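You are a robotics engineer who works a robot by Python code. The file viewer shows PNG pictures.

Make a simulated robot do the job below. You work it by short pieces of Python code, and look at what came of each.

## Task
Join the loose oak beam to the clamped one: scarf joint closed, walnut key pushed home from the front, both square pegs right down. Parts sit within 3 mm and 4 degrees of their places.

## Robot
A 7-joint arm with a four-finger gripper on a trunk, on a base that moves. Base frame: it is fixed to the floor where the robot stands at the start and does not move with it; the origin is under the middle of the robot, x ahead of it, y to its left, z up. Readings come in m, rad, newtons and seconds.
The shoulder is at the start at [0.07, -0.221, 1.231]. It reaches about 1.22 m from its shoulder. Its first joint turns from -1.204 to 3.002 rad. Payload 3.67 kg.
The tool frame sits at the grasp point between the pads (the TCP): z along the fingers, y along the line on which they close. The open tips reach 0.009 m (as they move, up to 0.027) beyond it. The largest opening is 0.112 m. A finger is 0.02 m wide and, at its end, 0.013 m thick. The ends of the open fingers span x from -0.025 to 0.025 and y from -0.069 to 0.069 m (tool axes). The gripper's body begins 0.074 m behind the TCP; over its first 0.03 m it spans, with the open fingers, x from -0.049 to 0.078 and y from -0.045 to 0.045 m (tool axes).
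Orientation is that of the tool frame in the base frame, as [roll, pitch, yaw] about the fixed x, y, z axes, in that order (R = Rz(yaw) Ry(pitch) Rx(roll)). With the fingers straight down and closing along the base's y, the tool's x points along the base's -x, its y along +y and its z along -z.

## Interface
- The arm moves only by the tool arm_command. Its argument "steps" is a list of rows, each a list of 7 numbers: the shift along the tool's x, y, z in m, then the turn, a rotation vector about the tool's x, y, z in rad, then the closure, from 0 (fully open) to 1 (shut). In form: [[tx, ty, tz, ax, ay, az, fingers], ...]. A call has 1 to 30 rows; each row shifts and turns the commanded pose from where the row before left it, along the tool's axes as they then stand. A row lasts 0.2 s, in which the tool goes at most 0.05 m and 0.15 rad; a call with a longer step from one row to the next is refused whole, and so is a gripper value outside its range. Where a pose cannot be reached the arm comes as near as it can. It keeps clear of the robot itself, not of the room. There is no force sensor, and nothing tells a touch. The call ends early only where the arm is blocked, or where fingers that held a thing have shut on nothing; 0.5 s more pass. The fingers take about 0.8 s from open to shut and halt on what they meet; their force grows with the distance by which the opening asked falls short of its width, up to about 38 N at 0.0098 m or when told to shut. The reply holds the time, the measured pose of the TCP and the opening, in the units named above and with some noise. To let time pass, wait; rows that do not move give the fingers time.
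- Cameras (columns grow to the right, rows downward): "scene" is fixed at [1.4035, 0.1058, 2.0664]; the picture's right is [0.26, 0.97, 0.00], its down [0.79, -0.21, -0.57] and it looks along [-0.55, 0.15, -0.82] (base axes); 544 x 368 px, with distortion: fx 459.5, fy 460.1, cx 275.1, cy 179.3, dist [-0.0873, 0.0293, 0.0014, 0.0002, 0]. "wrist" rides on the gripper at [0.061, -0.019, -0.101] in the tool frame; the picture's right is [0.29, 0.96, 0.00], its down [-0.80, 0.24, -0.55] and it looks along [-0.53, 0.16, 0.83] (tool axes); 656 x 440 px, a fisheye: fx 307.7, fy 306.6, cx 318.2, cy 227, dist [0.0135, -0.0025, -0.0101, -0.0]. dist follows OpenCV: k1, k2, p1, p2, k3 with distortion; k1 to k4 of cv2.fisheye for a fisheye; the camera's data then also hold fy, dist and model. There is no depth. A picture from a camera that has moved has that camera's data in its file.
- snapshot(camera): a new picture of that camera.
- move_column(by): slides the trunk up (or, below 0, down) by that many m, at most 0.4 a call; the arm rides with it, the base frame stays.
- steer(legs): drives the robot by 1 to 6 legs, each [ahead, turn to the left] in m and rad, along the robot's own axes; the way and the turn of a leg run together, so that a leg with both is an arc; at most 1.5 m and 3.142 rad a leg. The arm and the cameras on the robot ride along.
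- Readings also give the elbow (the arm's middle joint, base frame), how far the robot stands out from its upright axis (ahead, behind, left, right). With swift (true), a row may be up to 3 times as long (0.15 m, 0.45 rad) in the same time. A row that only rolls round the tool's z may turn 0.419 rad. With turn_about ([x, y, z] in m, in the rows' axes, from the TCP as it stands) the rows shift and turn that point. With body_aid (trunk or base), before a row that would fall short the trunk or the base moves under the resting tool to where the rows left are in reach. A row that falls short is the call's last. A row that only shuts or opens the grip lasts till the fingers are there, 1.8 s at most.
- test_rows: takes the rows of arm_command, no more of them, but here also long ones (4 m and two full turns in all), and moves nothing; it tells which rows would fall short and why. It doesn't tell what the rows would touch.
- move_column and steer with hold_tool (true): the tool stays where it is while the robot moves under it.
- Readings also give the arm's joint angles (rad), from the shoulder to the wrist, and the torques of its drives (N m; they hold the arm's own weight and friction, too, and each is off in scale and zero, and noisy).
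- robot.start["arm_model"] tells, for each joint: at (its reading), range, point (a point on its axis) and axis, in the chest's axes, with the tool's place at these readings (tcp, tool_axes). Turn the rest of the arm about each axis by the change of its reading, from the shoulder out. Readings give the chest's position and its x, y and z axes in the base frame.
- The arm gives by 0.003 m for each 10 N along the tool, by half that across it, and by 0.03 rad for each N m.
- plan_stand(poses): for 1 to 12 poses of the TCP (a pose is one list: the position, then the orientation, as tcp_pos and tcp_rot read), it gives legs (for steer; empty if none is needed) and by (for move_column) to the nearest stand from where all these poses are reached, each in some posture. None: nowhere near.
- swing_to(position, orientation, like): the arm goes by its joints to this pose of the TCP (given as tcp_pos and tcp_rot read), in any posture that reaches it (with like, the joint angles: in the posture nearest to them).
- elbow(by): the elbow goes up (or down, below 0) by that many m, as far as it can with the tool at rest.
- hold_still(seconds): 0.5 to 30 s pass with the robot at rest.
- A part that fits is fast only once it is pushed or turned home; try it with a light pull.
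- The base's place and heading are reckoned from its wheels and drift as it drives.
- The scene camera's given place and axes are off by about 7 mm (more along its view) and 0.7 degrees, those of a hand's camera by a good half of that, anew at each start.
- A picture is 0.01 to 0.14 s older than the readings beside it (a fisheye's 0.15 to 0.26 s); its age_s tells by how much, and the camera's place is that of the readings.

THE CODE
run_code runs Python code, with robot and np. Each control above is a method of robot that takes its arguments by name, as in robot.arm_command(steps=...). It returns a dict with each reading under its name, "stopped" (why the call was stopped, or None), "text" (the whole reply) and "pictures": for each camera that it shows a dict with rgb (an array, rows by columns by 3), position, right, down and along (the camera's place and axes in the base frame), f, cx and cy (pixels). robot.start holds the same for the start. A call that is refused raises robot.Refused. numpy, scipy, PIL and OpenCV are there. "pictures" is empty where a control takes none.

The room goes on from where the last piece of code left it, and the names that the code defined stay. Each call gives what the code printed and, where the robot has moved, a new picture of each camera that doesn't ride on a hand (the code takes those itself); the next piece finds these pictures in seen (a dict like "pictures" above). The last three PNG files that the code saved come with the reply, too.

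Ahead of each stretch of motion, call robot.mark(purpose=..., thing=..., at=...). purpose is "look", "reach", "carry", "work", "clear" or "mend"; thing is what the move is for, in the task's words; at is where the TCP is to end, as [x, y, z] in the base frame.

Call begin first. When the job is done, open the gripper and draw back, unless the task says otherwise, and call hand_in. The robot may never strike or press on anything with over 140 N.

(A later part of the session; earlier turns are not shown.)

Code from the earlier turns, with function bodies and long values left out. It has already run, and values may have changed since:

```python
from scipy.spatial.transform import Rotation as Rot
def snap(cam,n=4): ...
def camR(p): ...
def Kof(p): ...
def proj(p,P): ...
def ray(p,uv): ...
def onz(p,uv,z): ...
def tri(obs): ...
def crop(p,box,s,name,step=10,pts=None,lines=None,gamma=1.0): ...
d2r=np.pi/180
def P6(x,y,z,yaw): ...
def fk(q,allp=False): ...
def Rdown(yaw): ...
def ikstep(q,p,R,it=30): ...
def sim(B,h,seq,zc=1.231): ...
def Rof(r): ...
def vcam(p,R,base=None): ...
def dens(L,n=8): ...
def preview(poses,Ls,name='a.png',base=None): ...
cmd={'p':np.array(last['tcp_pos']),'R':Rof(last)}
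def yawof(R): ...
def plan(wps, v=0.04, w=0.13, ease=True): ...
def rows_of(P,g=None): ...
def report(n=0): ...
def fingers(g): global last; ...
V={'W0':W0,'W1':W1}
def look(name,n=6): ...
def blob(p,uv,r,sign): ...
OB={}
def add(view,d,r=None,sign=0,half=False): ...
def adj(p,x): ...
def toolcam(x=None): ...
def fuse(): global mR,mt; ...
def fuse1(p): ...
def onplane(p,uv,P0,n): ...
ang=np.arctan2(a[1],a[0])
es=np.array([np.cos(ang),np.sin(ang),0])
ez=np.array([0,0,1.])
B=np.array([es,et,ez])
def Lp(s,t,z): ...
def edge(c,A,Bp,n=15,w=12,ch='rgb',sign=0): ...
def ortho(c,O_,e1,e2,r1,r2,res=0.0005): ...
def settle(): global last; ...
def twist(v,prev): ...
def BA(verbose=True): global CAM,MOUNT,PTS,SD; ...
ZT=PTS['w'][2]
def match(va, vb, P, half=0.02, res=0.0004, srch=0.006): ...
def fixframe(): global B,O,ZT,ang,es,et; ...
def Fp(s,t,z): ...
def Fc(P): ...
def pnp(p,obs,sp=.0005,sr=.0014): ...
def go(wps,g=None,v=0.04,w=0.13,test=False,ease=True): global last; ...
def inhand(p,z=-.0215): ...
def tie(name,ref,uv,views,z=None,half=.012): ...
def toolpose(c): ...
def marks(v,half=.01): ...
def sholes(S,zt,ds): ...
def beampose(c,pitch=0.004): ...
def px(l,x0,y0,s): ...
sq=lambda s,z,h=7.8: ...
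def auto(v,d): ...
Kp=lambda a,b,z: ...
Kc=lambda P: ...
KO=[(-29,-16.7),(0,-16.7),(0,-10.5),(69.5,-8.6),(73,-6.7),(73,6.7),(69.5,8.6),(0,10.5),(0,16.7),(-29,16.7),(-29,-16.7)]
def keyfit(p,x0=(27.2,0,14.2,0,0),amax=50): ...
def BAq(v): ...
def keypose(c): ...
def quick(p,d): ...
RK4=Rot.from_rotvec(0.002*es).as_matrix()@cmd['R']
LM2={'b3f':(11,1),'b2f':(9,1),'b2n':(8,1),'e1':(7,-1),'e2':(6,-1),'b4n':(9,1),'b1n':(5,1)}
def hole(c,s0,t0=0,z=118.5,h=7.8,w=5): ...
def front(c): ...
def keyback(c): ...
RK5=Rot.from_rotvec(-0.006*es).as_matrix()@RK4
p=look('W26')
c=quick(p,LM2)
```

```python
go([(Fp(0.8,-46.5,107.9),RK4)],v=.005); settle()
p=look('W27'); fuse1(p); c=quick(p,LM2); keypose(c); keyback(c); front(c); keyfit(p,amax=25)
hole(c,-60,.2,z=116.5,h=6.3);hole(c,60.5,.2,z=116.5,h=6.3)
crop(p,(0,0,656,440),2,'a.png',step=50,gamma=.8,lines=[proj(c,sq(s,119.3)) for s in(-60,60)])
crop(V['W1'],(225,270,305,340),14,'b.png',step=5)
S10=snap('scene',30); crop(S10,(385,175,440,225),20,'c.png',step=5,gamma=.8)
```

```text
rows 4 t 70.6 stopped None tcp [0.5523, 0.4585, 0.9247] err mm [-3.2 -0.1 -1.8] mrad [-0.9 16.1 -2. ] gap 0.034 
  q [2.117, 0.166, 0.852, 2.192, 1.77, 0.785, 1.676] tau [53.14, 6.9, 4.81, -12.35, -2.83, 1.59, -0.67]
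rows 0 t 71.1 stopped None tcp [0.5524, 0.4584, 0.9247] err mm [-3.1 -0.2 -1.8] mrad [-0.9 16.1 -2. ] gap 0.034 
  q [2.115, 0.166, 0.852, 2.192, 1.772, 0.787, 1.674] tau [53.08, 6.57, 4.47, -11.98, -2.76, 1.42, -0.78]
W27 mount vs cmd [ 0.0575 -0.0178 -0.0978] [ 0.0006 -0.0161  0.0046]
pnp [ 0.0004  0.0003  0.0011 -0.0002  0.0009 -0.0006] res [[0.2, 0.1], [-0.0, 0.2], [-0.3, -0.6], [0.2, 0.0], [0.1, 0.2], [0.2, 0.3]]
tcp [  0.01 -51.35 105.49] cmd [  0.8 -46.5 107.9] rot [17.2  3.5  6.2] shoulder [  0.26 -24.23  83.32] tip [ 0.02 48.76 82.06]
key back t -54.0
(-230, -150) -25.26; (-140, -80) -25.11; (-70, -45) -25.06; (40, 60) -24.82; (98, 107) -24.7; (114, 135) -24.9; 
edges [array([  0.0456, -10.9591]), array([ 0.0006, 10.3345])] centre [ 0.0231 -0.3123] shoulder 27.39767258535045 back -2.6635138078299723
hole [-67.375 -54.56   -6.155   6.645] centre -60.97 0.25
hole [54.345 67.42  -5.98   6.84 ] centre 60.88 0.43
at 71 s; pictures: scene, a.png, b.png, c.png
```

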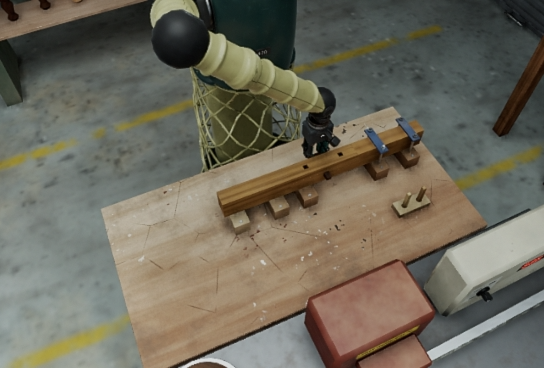

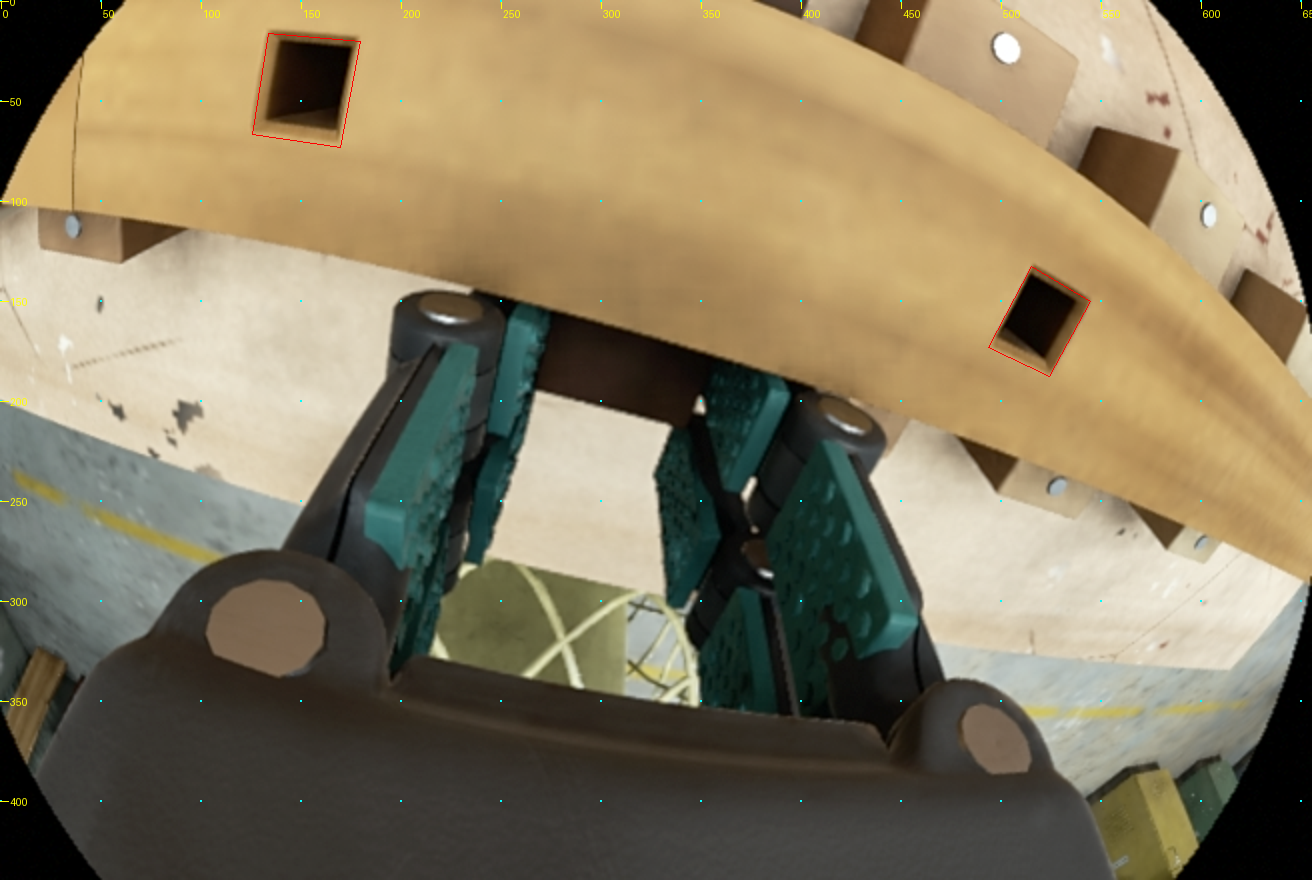

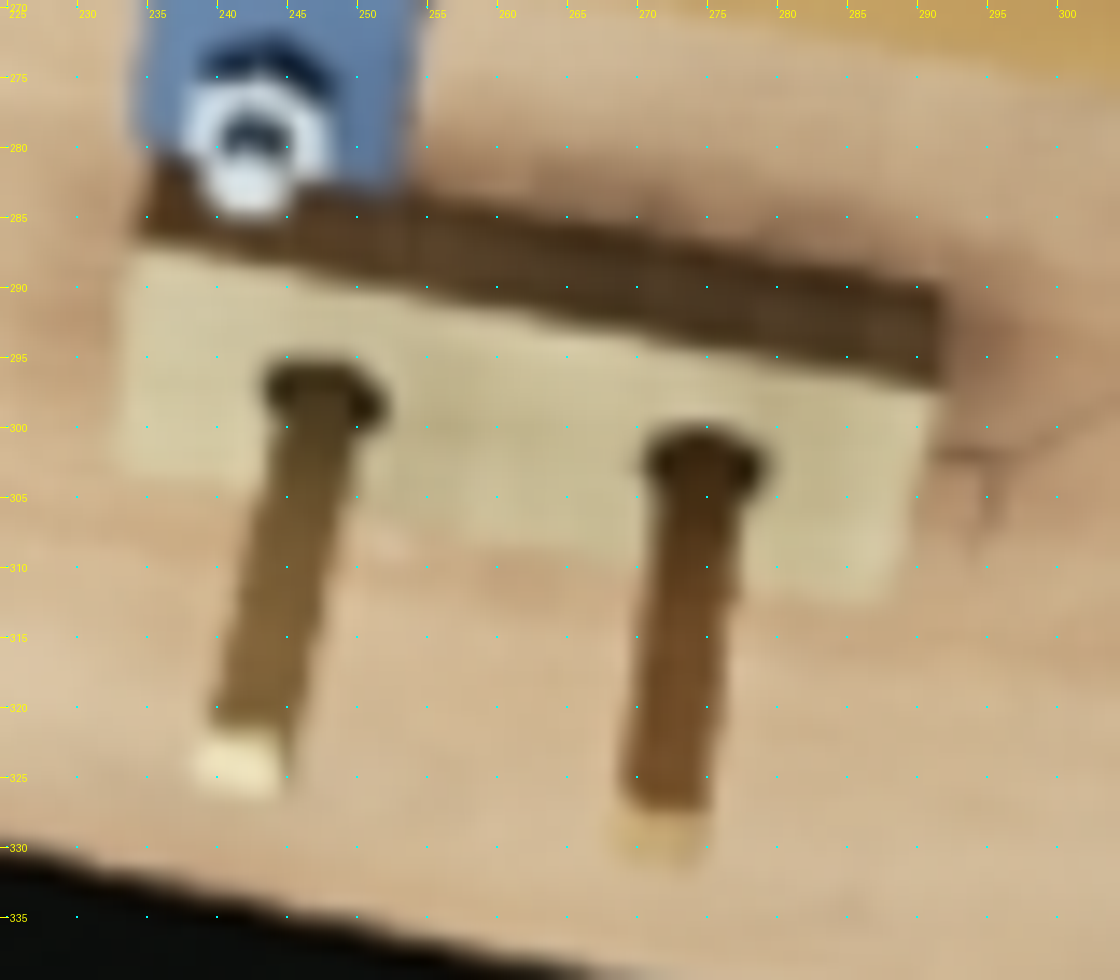

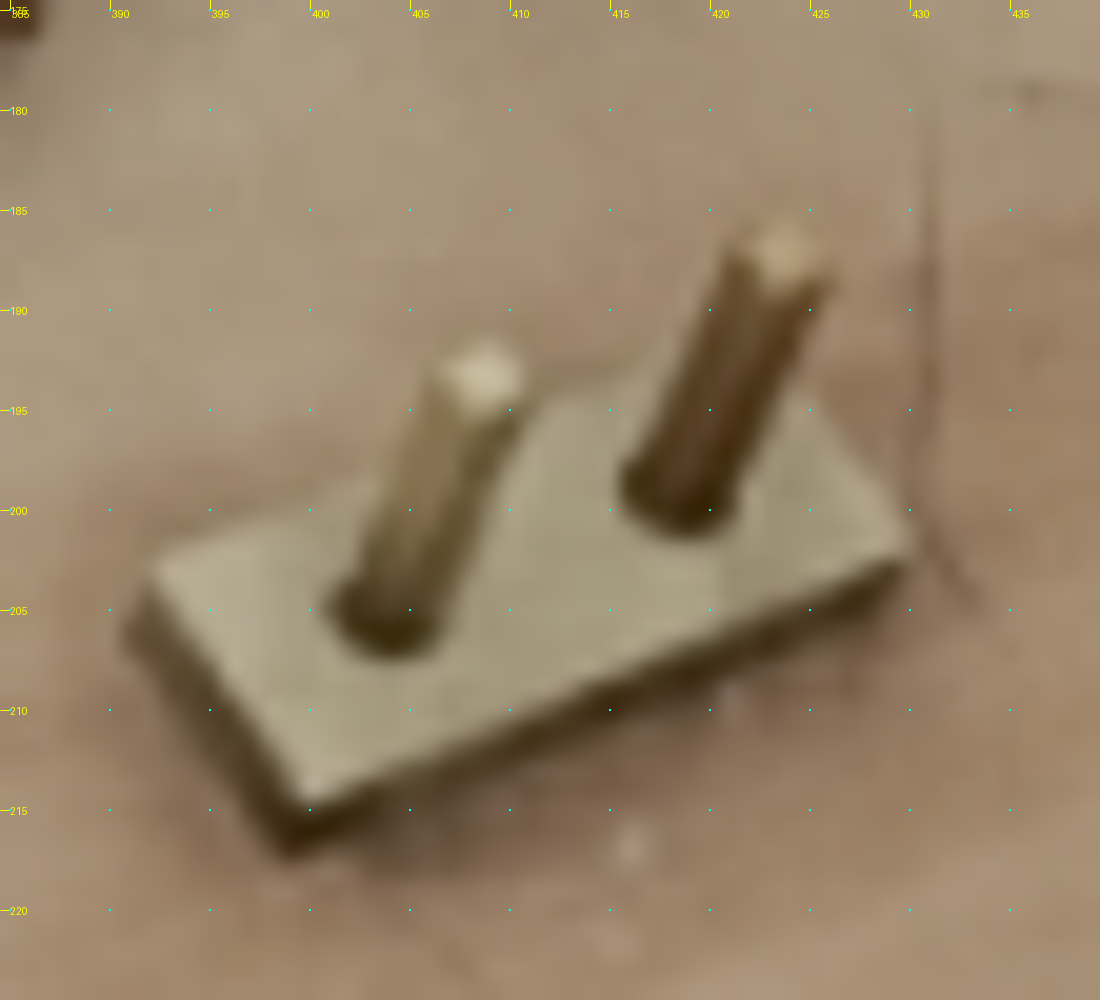

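```python
pA,rA=tri([(CAM['S0'],(408.6,193.3)),(CAM['W1'],(241.6,324))]); pB,rB=tri([(CAM['S0'],(423.6,187.1)),(CAM['W1'],(271.5,329.5))])
print(Fc(pA),rA,Fc(pB),rB, Fc(tri([(CAM['S0'],(403.8,205)),(CAM['W1'],(247.6,298))])[0]),Fc(tri([(CAM['S0'],(418.4,199)),(CAM['W1'],(274.8,302.8))])[0]))
a=Fc(pA)
robot.mark(purpose='clear',thing='walnut key',at=Fp(2,-58,155).tolist())
go([(Fp(0.8,-52.3,107.9),RK4)],v=.015)
fingers(0.56)
robot.mark(purpose='reach',thing='first square peg',at=Fp(a[0],a[1]-15,a[2]+12).tolist())
RP=Rdown(ang/d2r-90)
wps=[(Fp(1,-58,135),RP),(Fp(15,-40,172),RP),(Fp(a[0]*.55,a[1]*.5-10,180),RP),(Fp(a[0]-3,a[1]-22,a[2]+52),RP)]
P=plan(wps,v=.035); print(np.array([Fc(x) for x,R in P]).round(0)); go(wps,v=.035,test=True)
go(wps,v=.035); settle()
p=look('W28'); fuse1(p); c=adj(p,MOUNT)
crop(p,(0,0,656,440),2,'a.png',step=50,gamma=.8,pts=proj(c,[PTS[k] for k in PTS if k[0] not in 'Lk']+[pA,pB]))
```

```text
[191.4  199.8   89.74] [array([-0.1,  0. ]), array([0.1, 0.1])] [246.82 199.78  89.68] [array([ 0.1, -0. ]), array([-0.1, -0.1])] [191.83 199.65  22.93] [246.96 199.74  22.35]
rows 1 t 71.6 stopped None tcp [0.552, 0.4583, 0.9247] err mm [ 2.2  0.6 -1.8] mrad [ 0.3  8.2 -1. ] gap 0.034 
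  q [2.122, 0.162, 0.852, 2.199, 1.758, 0.782, 1.688] tau [48.49, 2.74, 7.44, -4.0, -0.59, 0.42, -0.64]
rows 1 t 72.2 stopped None tcp [0.5509, 0.4574, 0.9256] err mm [ 1.1 -0.3 -0.9] mrad [-7.2  2.9  0. ] gap 0.0489 
  q [2.126, 0.161, 0.852, 2.199, 1.758, 0.785, 1.691] tau [45.49, 1.14, 6.24, -3.36, -0.24, 0.04, -0.66]
[[  1. -56. 121.]
 [  3. -56. 148.]
 [ 17. -38. 172.]
 [ 36.  -9. 176.]
 [ 55.  19. 178.]
 [ 74.  48. 179.]
 [ 95.  76. 180.]
 [116. 103. 179.]
 [139. 128. 171.]
 [161. 152. 159.]
 [179. 169. 148.]
 [188. 178. 142.]]
12 every row is in reach
rows 12 t 75.1 stopped None tcp [0.7502, 0.6773, 0.9601] err mm [ 0.6  0.  -0.3] mrad [-4.1  3.4  0.6] gap 0.0489 
  q [1.916, -0.098, 1.019, 1.41, 2.061, 1.098, 1.232] tau [57.7, 4.94, 9.34, -7.55, -0.2, 0.12, -0.64]
rows 0 t 75.6 stopped None tcp [0.7504, 0.6775, 0.9601] err mm [ 0.8  0.2 -0.3] mrad [-1.9  1.7  0.6] gap 0.0489 
  q [1.918, -0.096, 1.019, 1.41, 2.059, 1.094, 1.234] tau [57.71, 5.29, 9.2, -6.99, -0.29, 0.06, -0.63]
W28 mount vs cmd [ 0.0615 -0.0174 -0.0999] [-0.0009 -0.0014  0.0003]
at 76 s; pictures: scene, a.png
```

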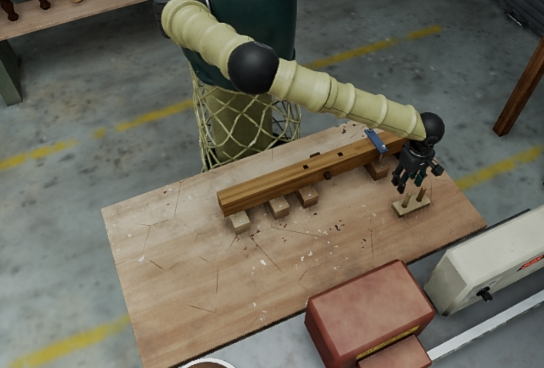

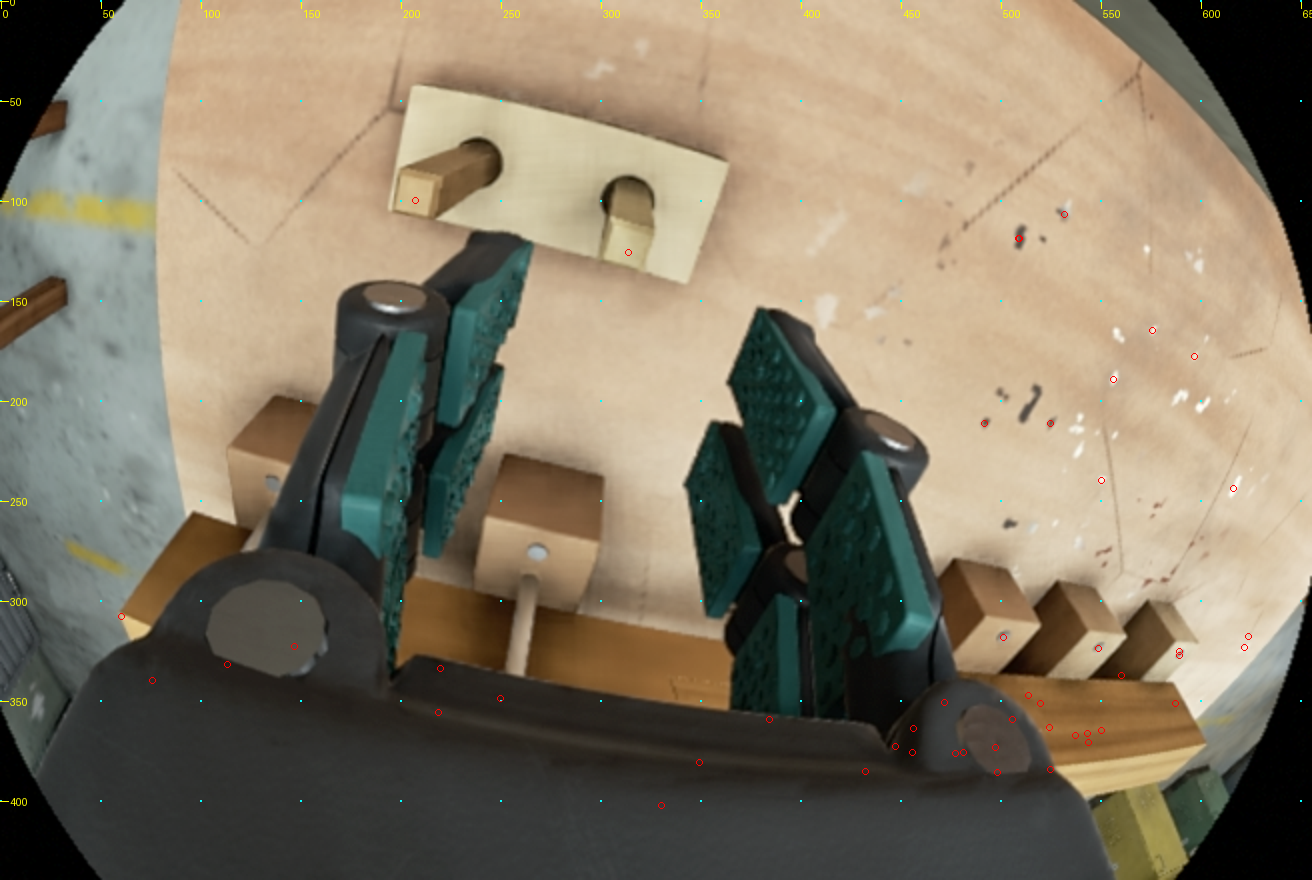

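```python
crop(p,(290,78,345,142),16,'a.png',step=5)
crop(p,(187,60,260,118),14,'b.png',step=5)
S11=snap('scene',30); crop(S11,(285,135,365,195),14,'c.png',gamma=.8,lines=[proj(CAM['S0'],[Fp(b,a-25,91.5) for a,b in KO])]); sholes(S11,118,0)
```

```text
scene holes [array([-59.85,  -0.35, 118.  ]), array([ 61.03,  -0.55, 118.  ])]
at 76 s; pictures: a.png, b.png, c.png
```

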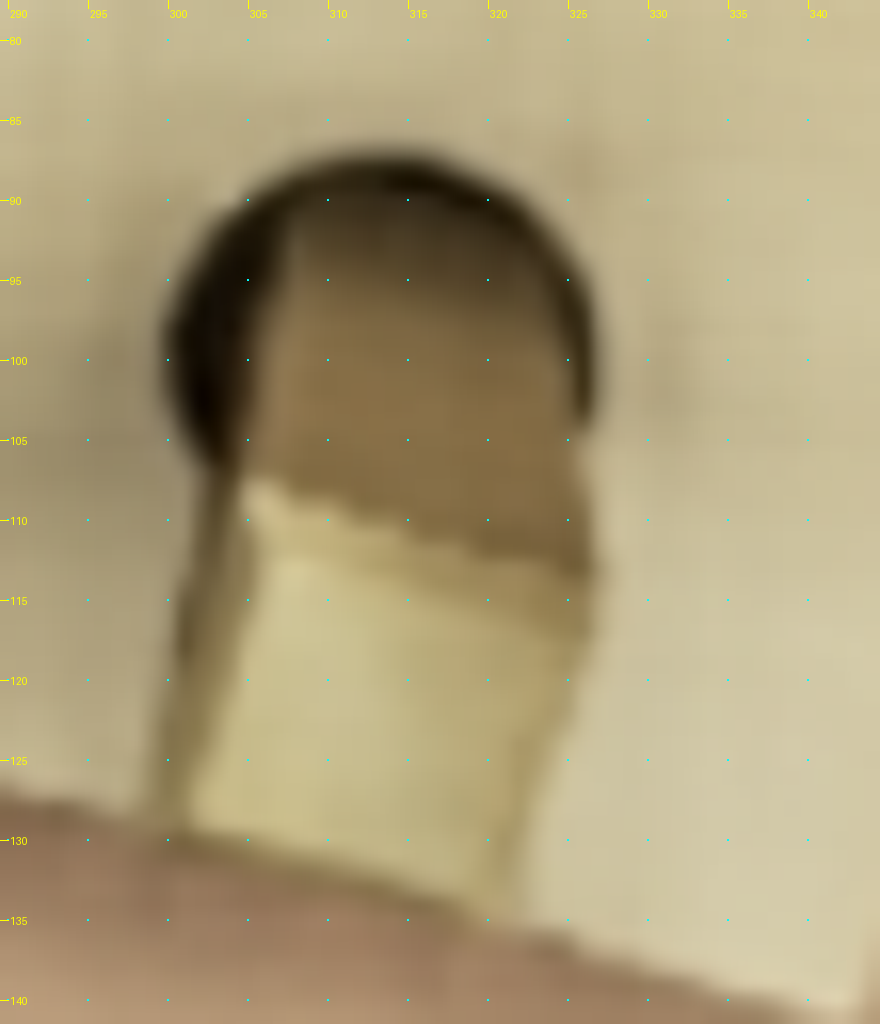

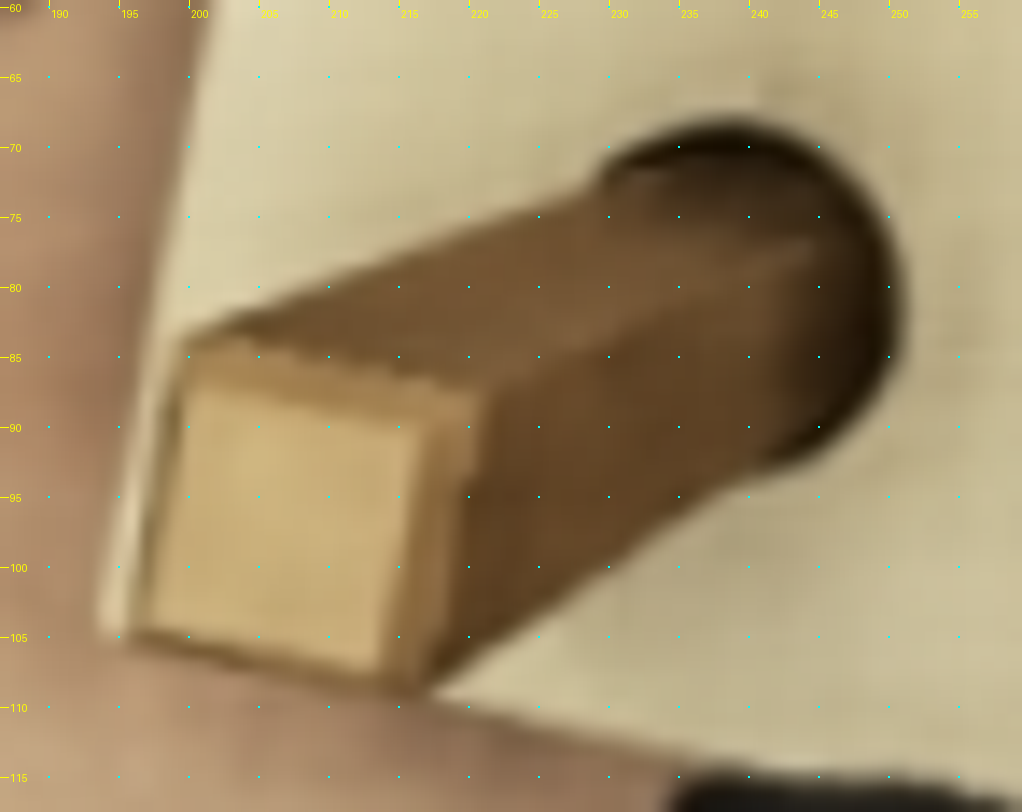

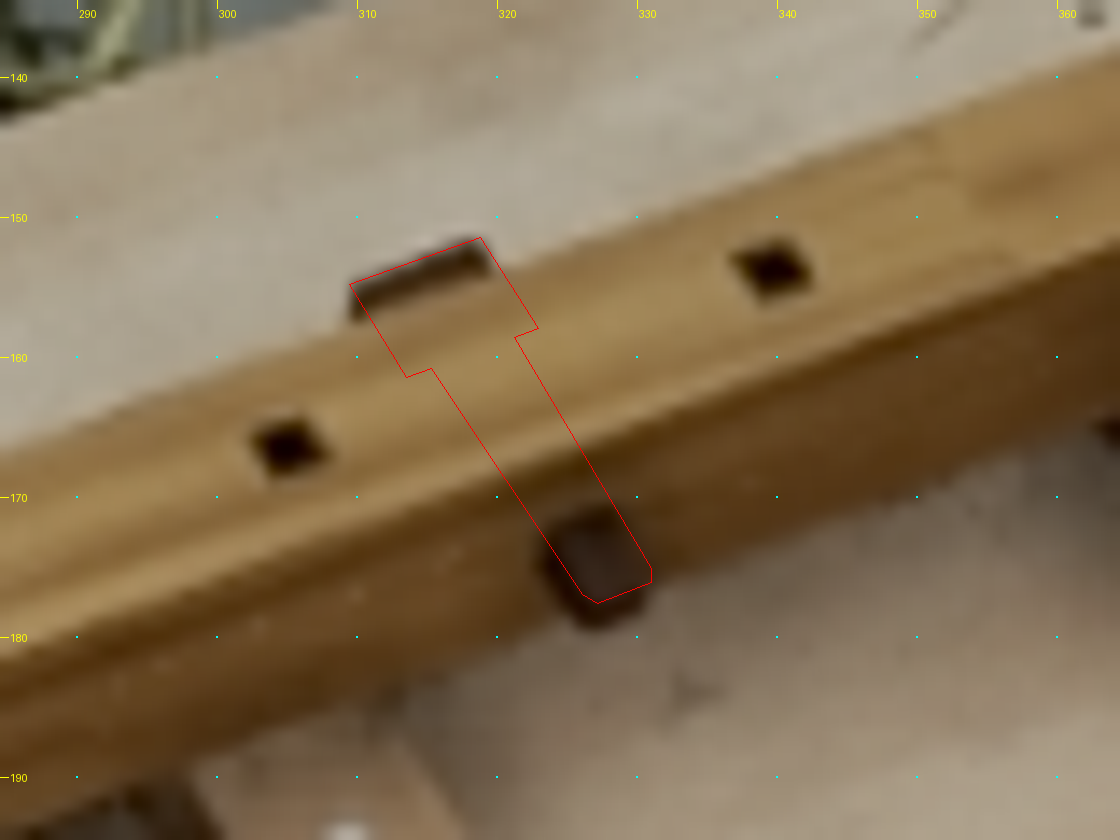

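```python
tA=px([(262,545),(560,625),(482,910),(187,828)],290,78,16); tB=px([(190,383),(424,428),(380,672),(148,622)],187,60,14)
add('W28',{'pA':tA.mean(0),'pB':tB.mean(0),'hA':(313.4,99.8),'hB':(238.8,80.8)}); add('S0',{'pA':(408.6,193.3),'pB':(423.6,187.1),'hA':(403.8,205),'hB':(418.4,199),'b4f':(381.3,166.3),'b5f':(412,154.8)}); add('W1',{'pA':(241.6,324),'pB':(271.5,329.5),'hA':(247.6,298),'hB':(274.8,302.8)})
auto('W28',{'s1':(4,-1),'s2':(4,-1),'s3':(8,-1),'b3f':(4,1)}); add('W28',{'b4f':(268,275.5),'b5f':(135.5,241)},7,1)
BAq('W28'); c=CAM['W28']
print({k:Fc(PTS[k]) for k in('pA','pB','hA','hB','b4f','b5f')})
for t,k in((tA,'pA'),(tB,'pB')):
    X=Fc(onz(c,t,PTS[k][2])); D=np.roll(X,-1,0)-X; print(X.mean(0),np.linalg.norm(D,axis=1),(np.arctan2(D[:,0],D[:,1])/d2r+45)%90-45)
print('B chamfer',Fc(onz(c,px([(213,327),(490,390),(437,655)],187,60,14),PTS['pB'][2]-.0015)))
print('tool',Fc(toolpose(c)[0]),Fc(cmd['p']))
```

```text
moved W28 b5f (135.5, 241) [139.5 238.2]
['mount [0.0039 0.0021 0.0029 0.005  0.0049 0.0029] sd [0.0002 0.0003 0.0006 0.0011 0.0008 0.0007] cost 88.38515676620705 fing [-0.0001 -0.      0.0003 -0.    ]', 'W28 [-0.0001  0.0003  0.     -0.0006 -0.0007 -0.0001  0.005 ] rms 0.06 []']
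O [0.6017 0.4648 0.8184] ang 98.47657832429643 scale 0.9999314905944678 rms 0.45540334369734253
{'pA': array([192.3 , 200.12,  89.12]), 'pB': array([247.68, 200.23,  89.19]), 'hA': array([192.64, 200.34,  22.01]), 'hB': array([247.32, 200.46,  21.35]), 'b4f': array([190.2 ,  58.02,  51.64]), 'b5f': array([310.81,  56.34,  44.13])}
[192.3325 200.1     89.12  ] [9.5312 9.6687 9.66   9.5241] [0.9017 2.4303 0.0593 1.6847]
[247.7525 200.22    89.19  ] [9.0601 9.2703 9.1903 9.1501] [ 0.3162  0.4944 -0.4364 -0.3131]
B chamfer [[252.3  206.7   87.69]
 [241.48 206.4   87.69]
 [241.53 196.26  87.69]]
tool [188.   177.84 141.94] [188.36 177.63 141.97]
at 76 s; pictures: none, as the robot has not moved
```

```python
OB.pop(('W28','b5f'))
go([(Fp(192.6,184.9,102.5),RP)],v=.018)
fingers(1.0)
p=look('W29'); fuse1(p)
robot.mark(purpose='carry',thing='first square peg',at=Fp(-60,-15,153).tolist())
ct=toolcam()
def pegbox(x=15,y=0,z0=13.4,L=89,h=6,ax=0,ay=0):
    f=lambda a,b,d:np.array([x+a+ax*d,y+b+ay*d,z0+d])/1e3
    return [dens([f(h,-h,0),f(h,-h,L),f(h,h,L),f(h,h,0),f(h,-h,0),f(-h,-h,0),f(-h,h,0),f(h,h,0)])]
crop(p,(270,60,400,200),8,'a.png',gamma=.7,lines=[proj(ct,L) for L in pegbox()])
```

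```text
rows 4 t 76.7 stopped None tcp [0.7563, 0.6815, 0.9201] err mm [ 0.1 -1.1 -0.8] mrad [-1.9  1.7  0.6] gap 0.0489 
  q [1.862, -0.12, 0.993, 1.368, 2.035, 1.068, 1.225] tau [58.62, 4.04, 9.27, -7.0, -0.28, 0.01, -0.6]
rows 1 t 77.5 stopped None tcp [0.7563, 0.6817, 0.9198] err mm [ 0.1 -0.9 -1.1] mrad [-1.9  1.7  0.6] gap 0.0118 
  q [1.862, -0.12, 0.993, 1.367, 2.035, 1.068, 1.225] tau [58.07, 3.13, 9.08, -7.07, -0.19, 0.17, -0.66]
W29 mount vs cmd [ 0.0626 -0.0181 -0.0983] [-0.0016 -0.0018 -0.0001]
at 78 s; pictures: scene, a.png
```

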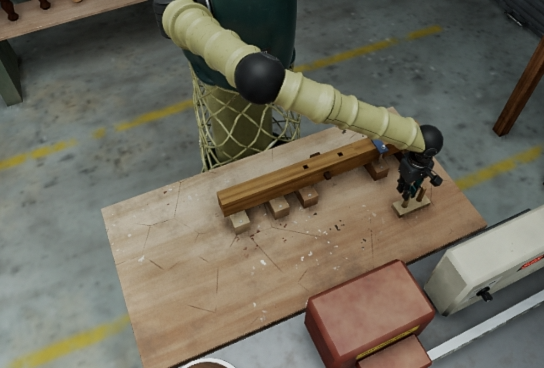

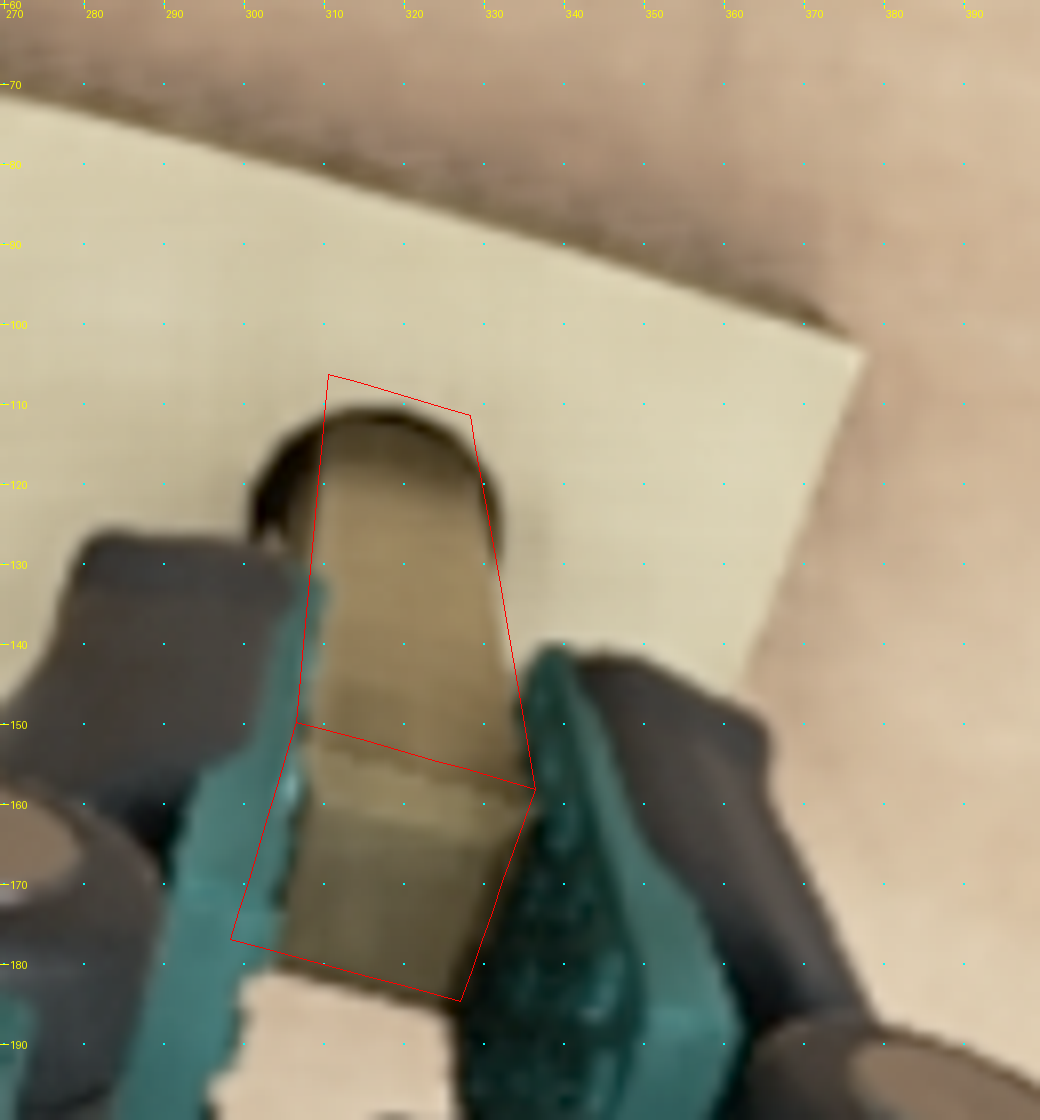

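```python
a=Fc(cmd['p'])
wps=[(Fp(a[0],a[1],a[2]+36),RP),(Fp(a[0]-70,a[1]-50,215),RP),(Fp(-25,12,243),RP),(Fp(-59.8,-14.5,229),RP)]
P=plan(wps,v=.03); print(np.array([Fc(x) for x,R in P]).round(0).tolist())
go(wps,v=.03); settle()
p=look('W30'); fuse1(p); c=adj(p,MOUNT)
crop(p,(0,0,656,440),2,'a.png',step=50,gamma=.8,pts=proj(c,[PTS[k] for k in PTS if k[0] not in 'Lk']))
crop(p,(270,60,400,200),8,'b.png',gamma=.7)
crop(p,(270,60,400,200),8,'c.png',gamma=.7,lines=[proj(ct,L) for L in pegbox()]+[proj(c,sq(-60,119))])
```

```text
[[193.0, 185.0, 114.0], [193.0, 185.0, 138.0], [184.0, 179.0, 165.0], [166.0, 167.0, 186.0], [146.0, 152.0, 202.0], [124.0, 136.0, 214.0], [102.0, 119.0, 222.0], [80.0, 100.0, 229.0], [57.0, 81.0, 234.0], [35.0, 62.0, 238.0], [13.0, 43.0, 241.0], [-10.0, 24.0, 243.0], [-33.0, 6.0, 242.0], [-51.0, -8.0, 234.0], [-60.0, -14.0, 229.0]]
rows 15 t 80.9 stopped None tcp [0.5952, 0.4031, 1.0449] err mm [-0.9 -0.4 -2.5] mrad [0.4 1.1 0.6] gap 0.0118 
  q [2.239, 0.398, 0.951, 2.201, 1.95, 0.993, 1.44] tau [43.7, -3.95, 8.24, -6.05, -0.16, 0.08, -0.69]
rows 0 t 81.4 stopped None tcp [0.5952, 0.4036, 1.045] err mm [-0.9  0.1 -2.4] mrad [-1.7  0.8  0.6] gap 0.0118 
  q [2.239, 0.398, 0.951, 2.201, 1.951, 0.995, 1.438] tau [42.95, -2.87, 7.93, -5.93, -0.24, 0.09, -0.7]
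W30 mount vs cmd [ 0.0605 -0.0174 -0.0981] [-0.0023 -0.0011  0.0012]
at 81 s; pictures: scene, a.png, b.png, c.png
```

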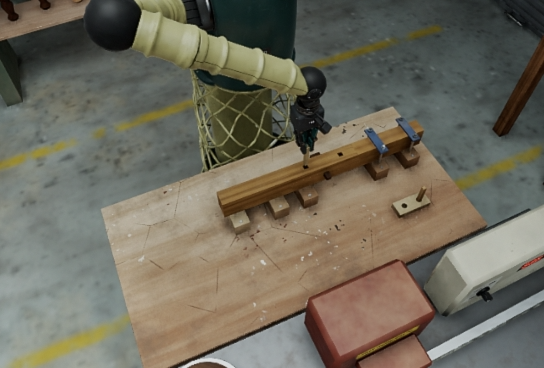

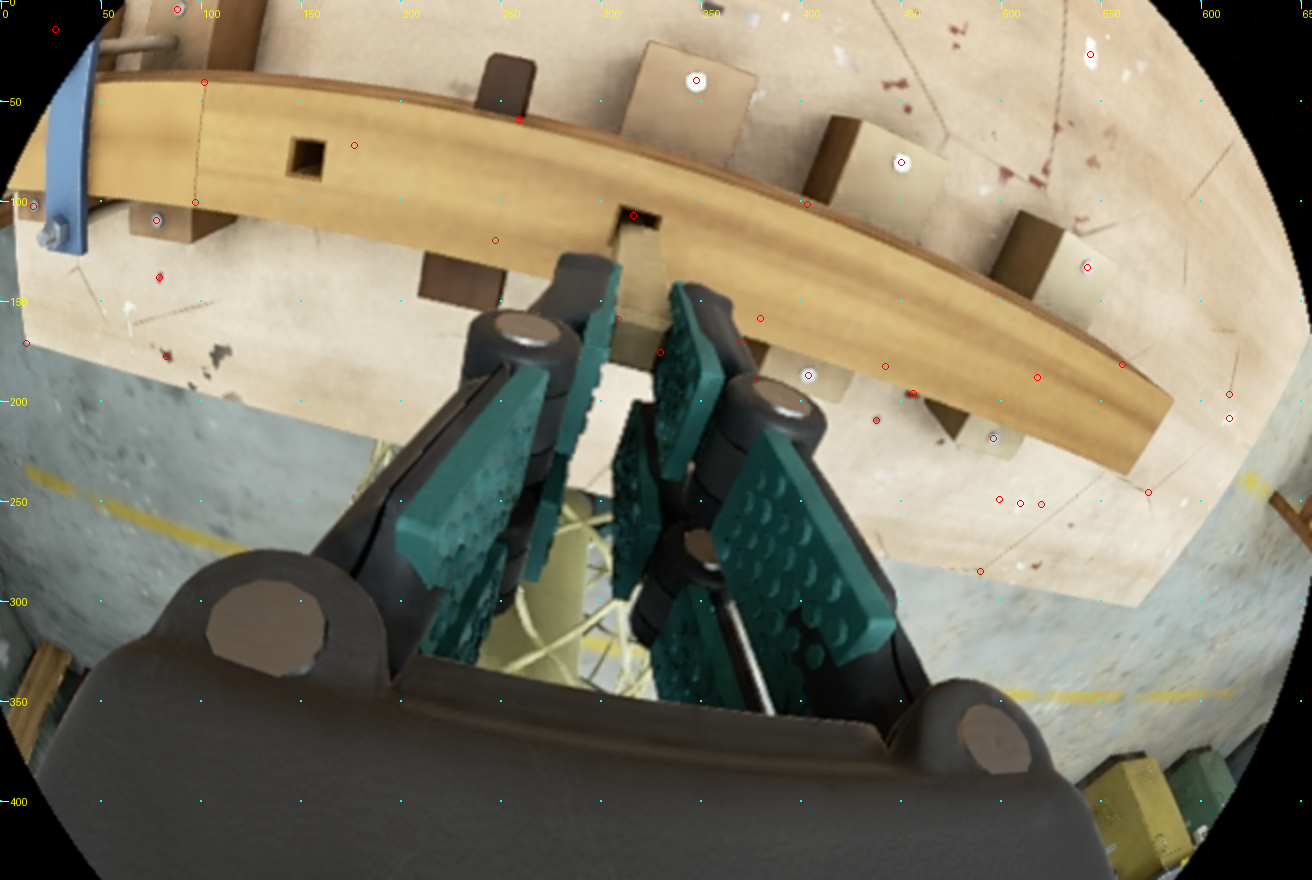

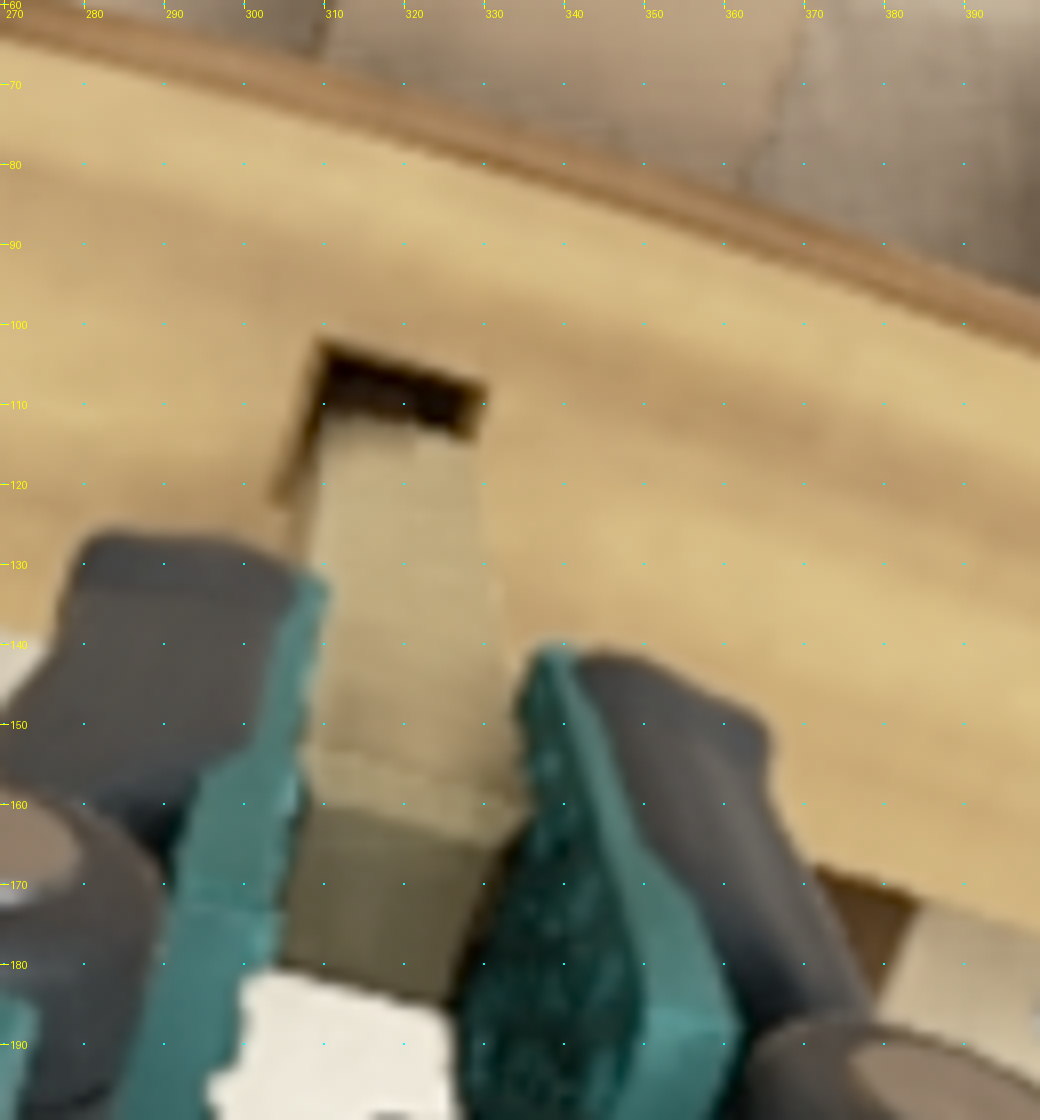

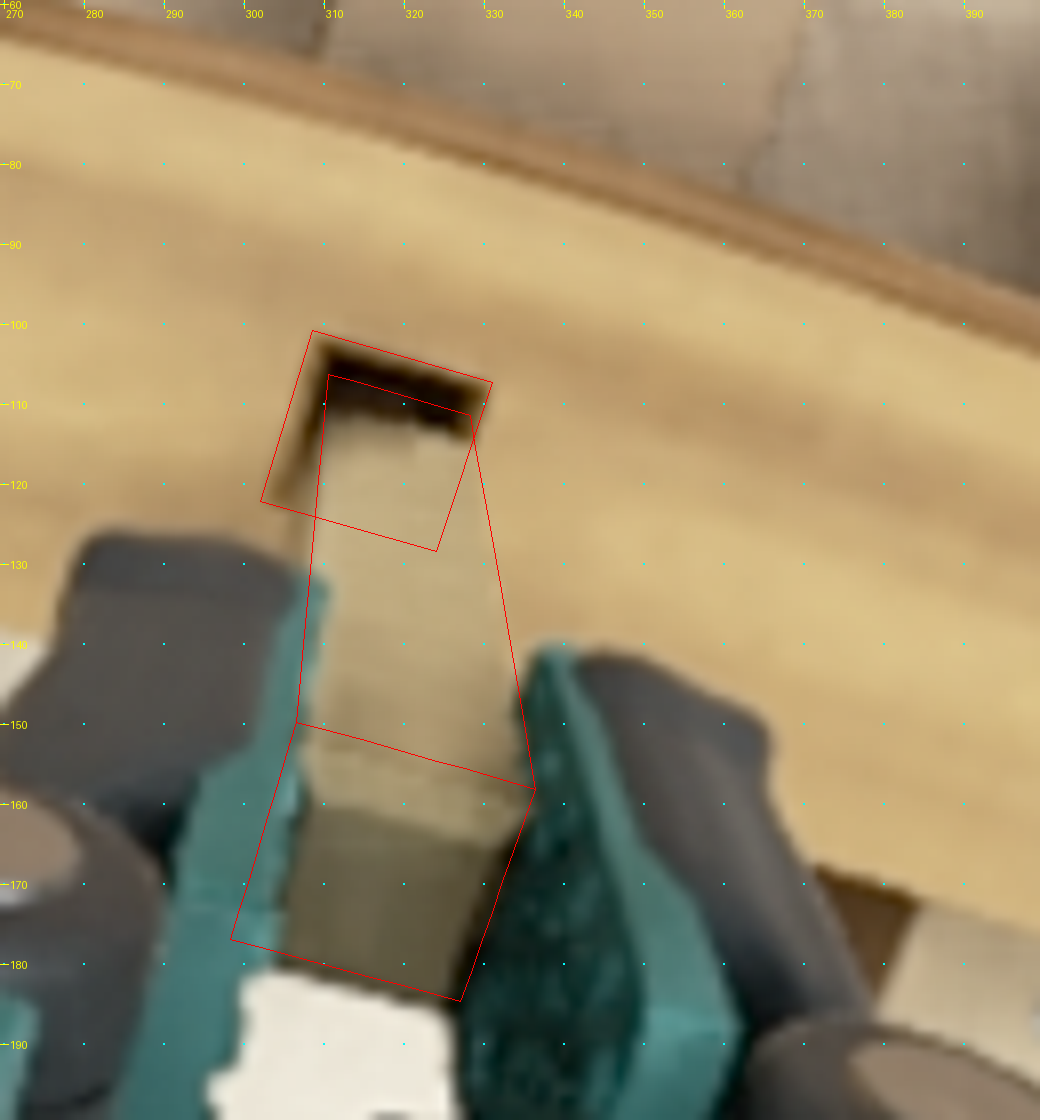

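```python
LM3={'b3f':(8,1),'b2f':(7,1),'b1f':(5,1),'b2n':(6,1),'b4n':(6,1),'e1':(6,-1),'e2':(5,-1),'d3':(4,-1)}
auto('W30',LM3); BAq('W30'); c=CAM['W30']; ct=toolcam()
hole(c,60.3,.3,z=116.5,h=6.3,w=2.5); front(c)
print('h1 corners',Fc(onz(c,px([(318,335),(492,387),(266,502)],270,60,8),ZT+.119)))
top=onplane(ct,px([(320,802),(492,848),(443,1003)],270,60,8),np.array([0,0,.0125]),ez)*1e3; print('top',top)
ch=onplane(ct,px([(305,740),(535,800)],270,60,8),np.array([0,0,.014]),ez)*1e3; print('chamfer',ch)
print('low edge',onplane(ct,px([(322,408),(474,447)],270,60,8),np.array([ch[:,0].mean()/1e3,0,0]),np.array([1.,0,0]))*1e3)
def pegpose(c,x=14.3,y=0,z0=12.5,L=85):
    pp,RR=toolpose(c); rv=B@Rot.from_matrix(RR@Rdown(ang/d2r-90).T).as_rotvec()
    a,b=pp+RR@np.array([x,y,z0])/1e3,pp+RR@np.array([x,y,z0+L])/1e3
    print('tcp',Fc(pp),'cmd',Fc(cmd['p']),'rot',(rv*1e3).round(1),'top',Fc(a),'tip',Fc(b)); return pp,RR
pp,RR=pegpose(c)
S12=snap('scene',30); crop(S12,(285,130,330,180),20,'c.png',gamma=.8,step=5,lines=[proj(CAM['S0'],pp+L@RR.T) for L in pegbox(14.3,0,12.5,85)]); crop(S12,(285,130,330,180),20,'b.png',gamma=.8,step=5)
```

```text
['mount [0.0039 0.0022 0.0028 0.0049 0.0047 0.0029] sd [0.0002 0.0003 0.0006 0.0011 0.0008 0.0006] cost 87.35949422422055 fing [-0.0001  0.      0.0003 -0.    ]', 'W30 [-0.     -0.0001 -0.0001 -0.0001 -0.0004 -0.0002  0.005 ] rms 0.16 []']
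O [0.6017 0.4648 0.8185] ang 98.47546424433155 scale 0.9998638712050646 rms 0.44450046020333794
hole [54.12  67.03  -6.525  6.82 ] centre 60.58 0.15
(-230, -150) -25.65; (-140, -80) -25.38; (-70, -45) -24.24; (40, 60) -25.47; (98, 107) -25.08; (114, 135) -25.26; 
h1 corners [[-52.57   7.65 119.  ]
 [-67.72   7.51 119.  ]
 [-52.43  -7.63 119.  ]]
top [[17.6945 -3.8598 12.5   ]
 [17.7759  4.7959 12.5   ]
 [ 9.0662  5.0214 12.5   ]]
chamfer [[20.0412 -5.3193 14.    ]
 [20.2621  6.2703 14.    ]]
low edge [[20.1517 -6.102  92.3944]
 [20.1517  6.2956 94.2069]]
tcp [-60.02 -15.25 226.74] cmd [-59.8  -14.48 228.89] rot [ 1.3 -1.5  0.1] top [-60.04  -0.96 214.23] tip [-60.17  -1.07 129.23]
at 81 s; pictures: c.png, b.png
```

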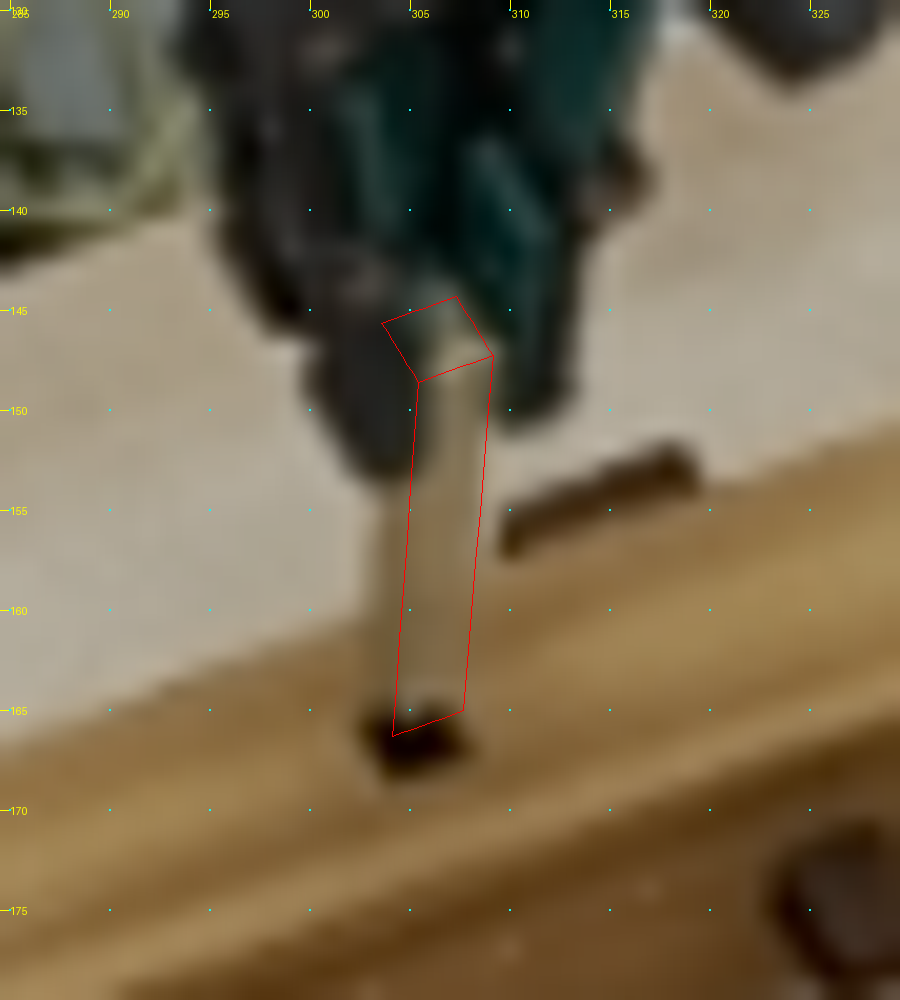

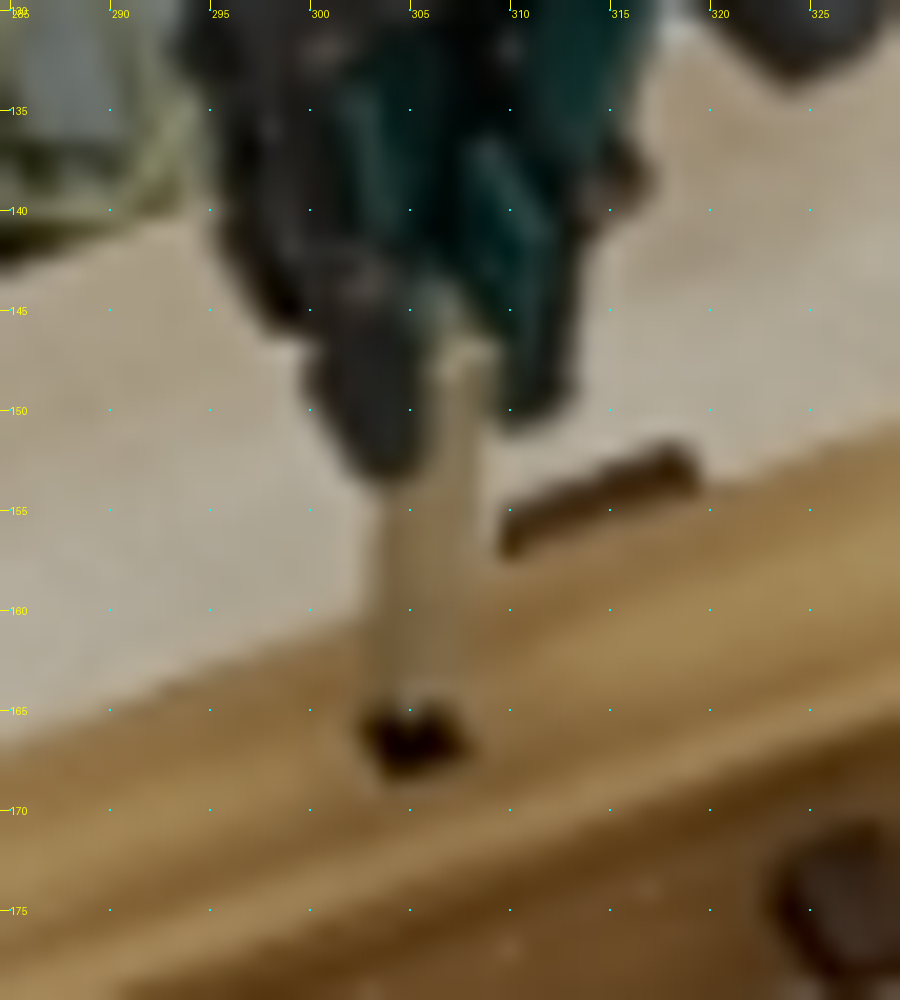

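```python
robot.mark(purpose='work',thing='first square peg',at=Fp(-60,-14,152).tolist())
go([(Fp(-59.6,-13.7,222),RP),(Fp(-59.6,-13.7,203),RP)],v=.006); settle()
p=look('W31'); fuse1(p); c=quick(p,LM3); pegpose(c)
crop(p,(270,60,400,200),8,'b.png',gamma=.7,lines=[proj(c,sq(-60,119))],pts=px([(320,802),(492,848),(443,1003)],270,60,8))
```

```text
rows 6 t 83.0 stopped None tcp [0.5973, 0.4036, 1.019] err mm [ 0.4 -0.2 -2.5] mrad [1.1 3.2 0.6] gap 0.0118 
  q [2.21, 0.382, 0.923, 2.201, 1.906, 0.958, 1.459] tau [43.81, -3.4, 6.87, -5.42, -0.34, 0.53, -0.63]
rows 0 t 83.5 stopped None tcp [0.5973, 0.4036, 1.0189] err mm [ 0.4 -0.2 -2.6] mrad [1.1 3.2 0.6] gap 0.0118 
  q [2.21, 0.382, 0.923, 2.201, 1.906, 0.958, 1.461] tau [44.24, -3.5, 7.23, -5.74, -0.28, 0.49, -0.62]
W31 mount vs cmd [ 0.0621 -0.0176 -0.0977] [ 0.0011 -0.0018 -0.0006]
pnp [ 0.0001  0.0004  0.0003 -0.001  -0.0002  0.0008] res [[0.3, -0.2], [0.1, -0.2], [-0.6, 0.4], [-0.5, 0.5], [0.0, 0.1], [0.1, 0.0], [0.1, 0.0], [0.3, -0.1]]
tcp [-60.19 -13.7  200.58] cmd [-59.6 -13.7 203. ] rot [3.3 0.8 0.4] top [-60.18   0.55 188.04] tip [-60.11   0.28 103.04]
at 84 s; pictures: scene, b.png
```

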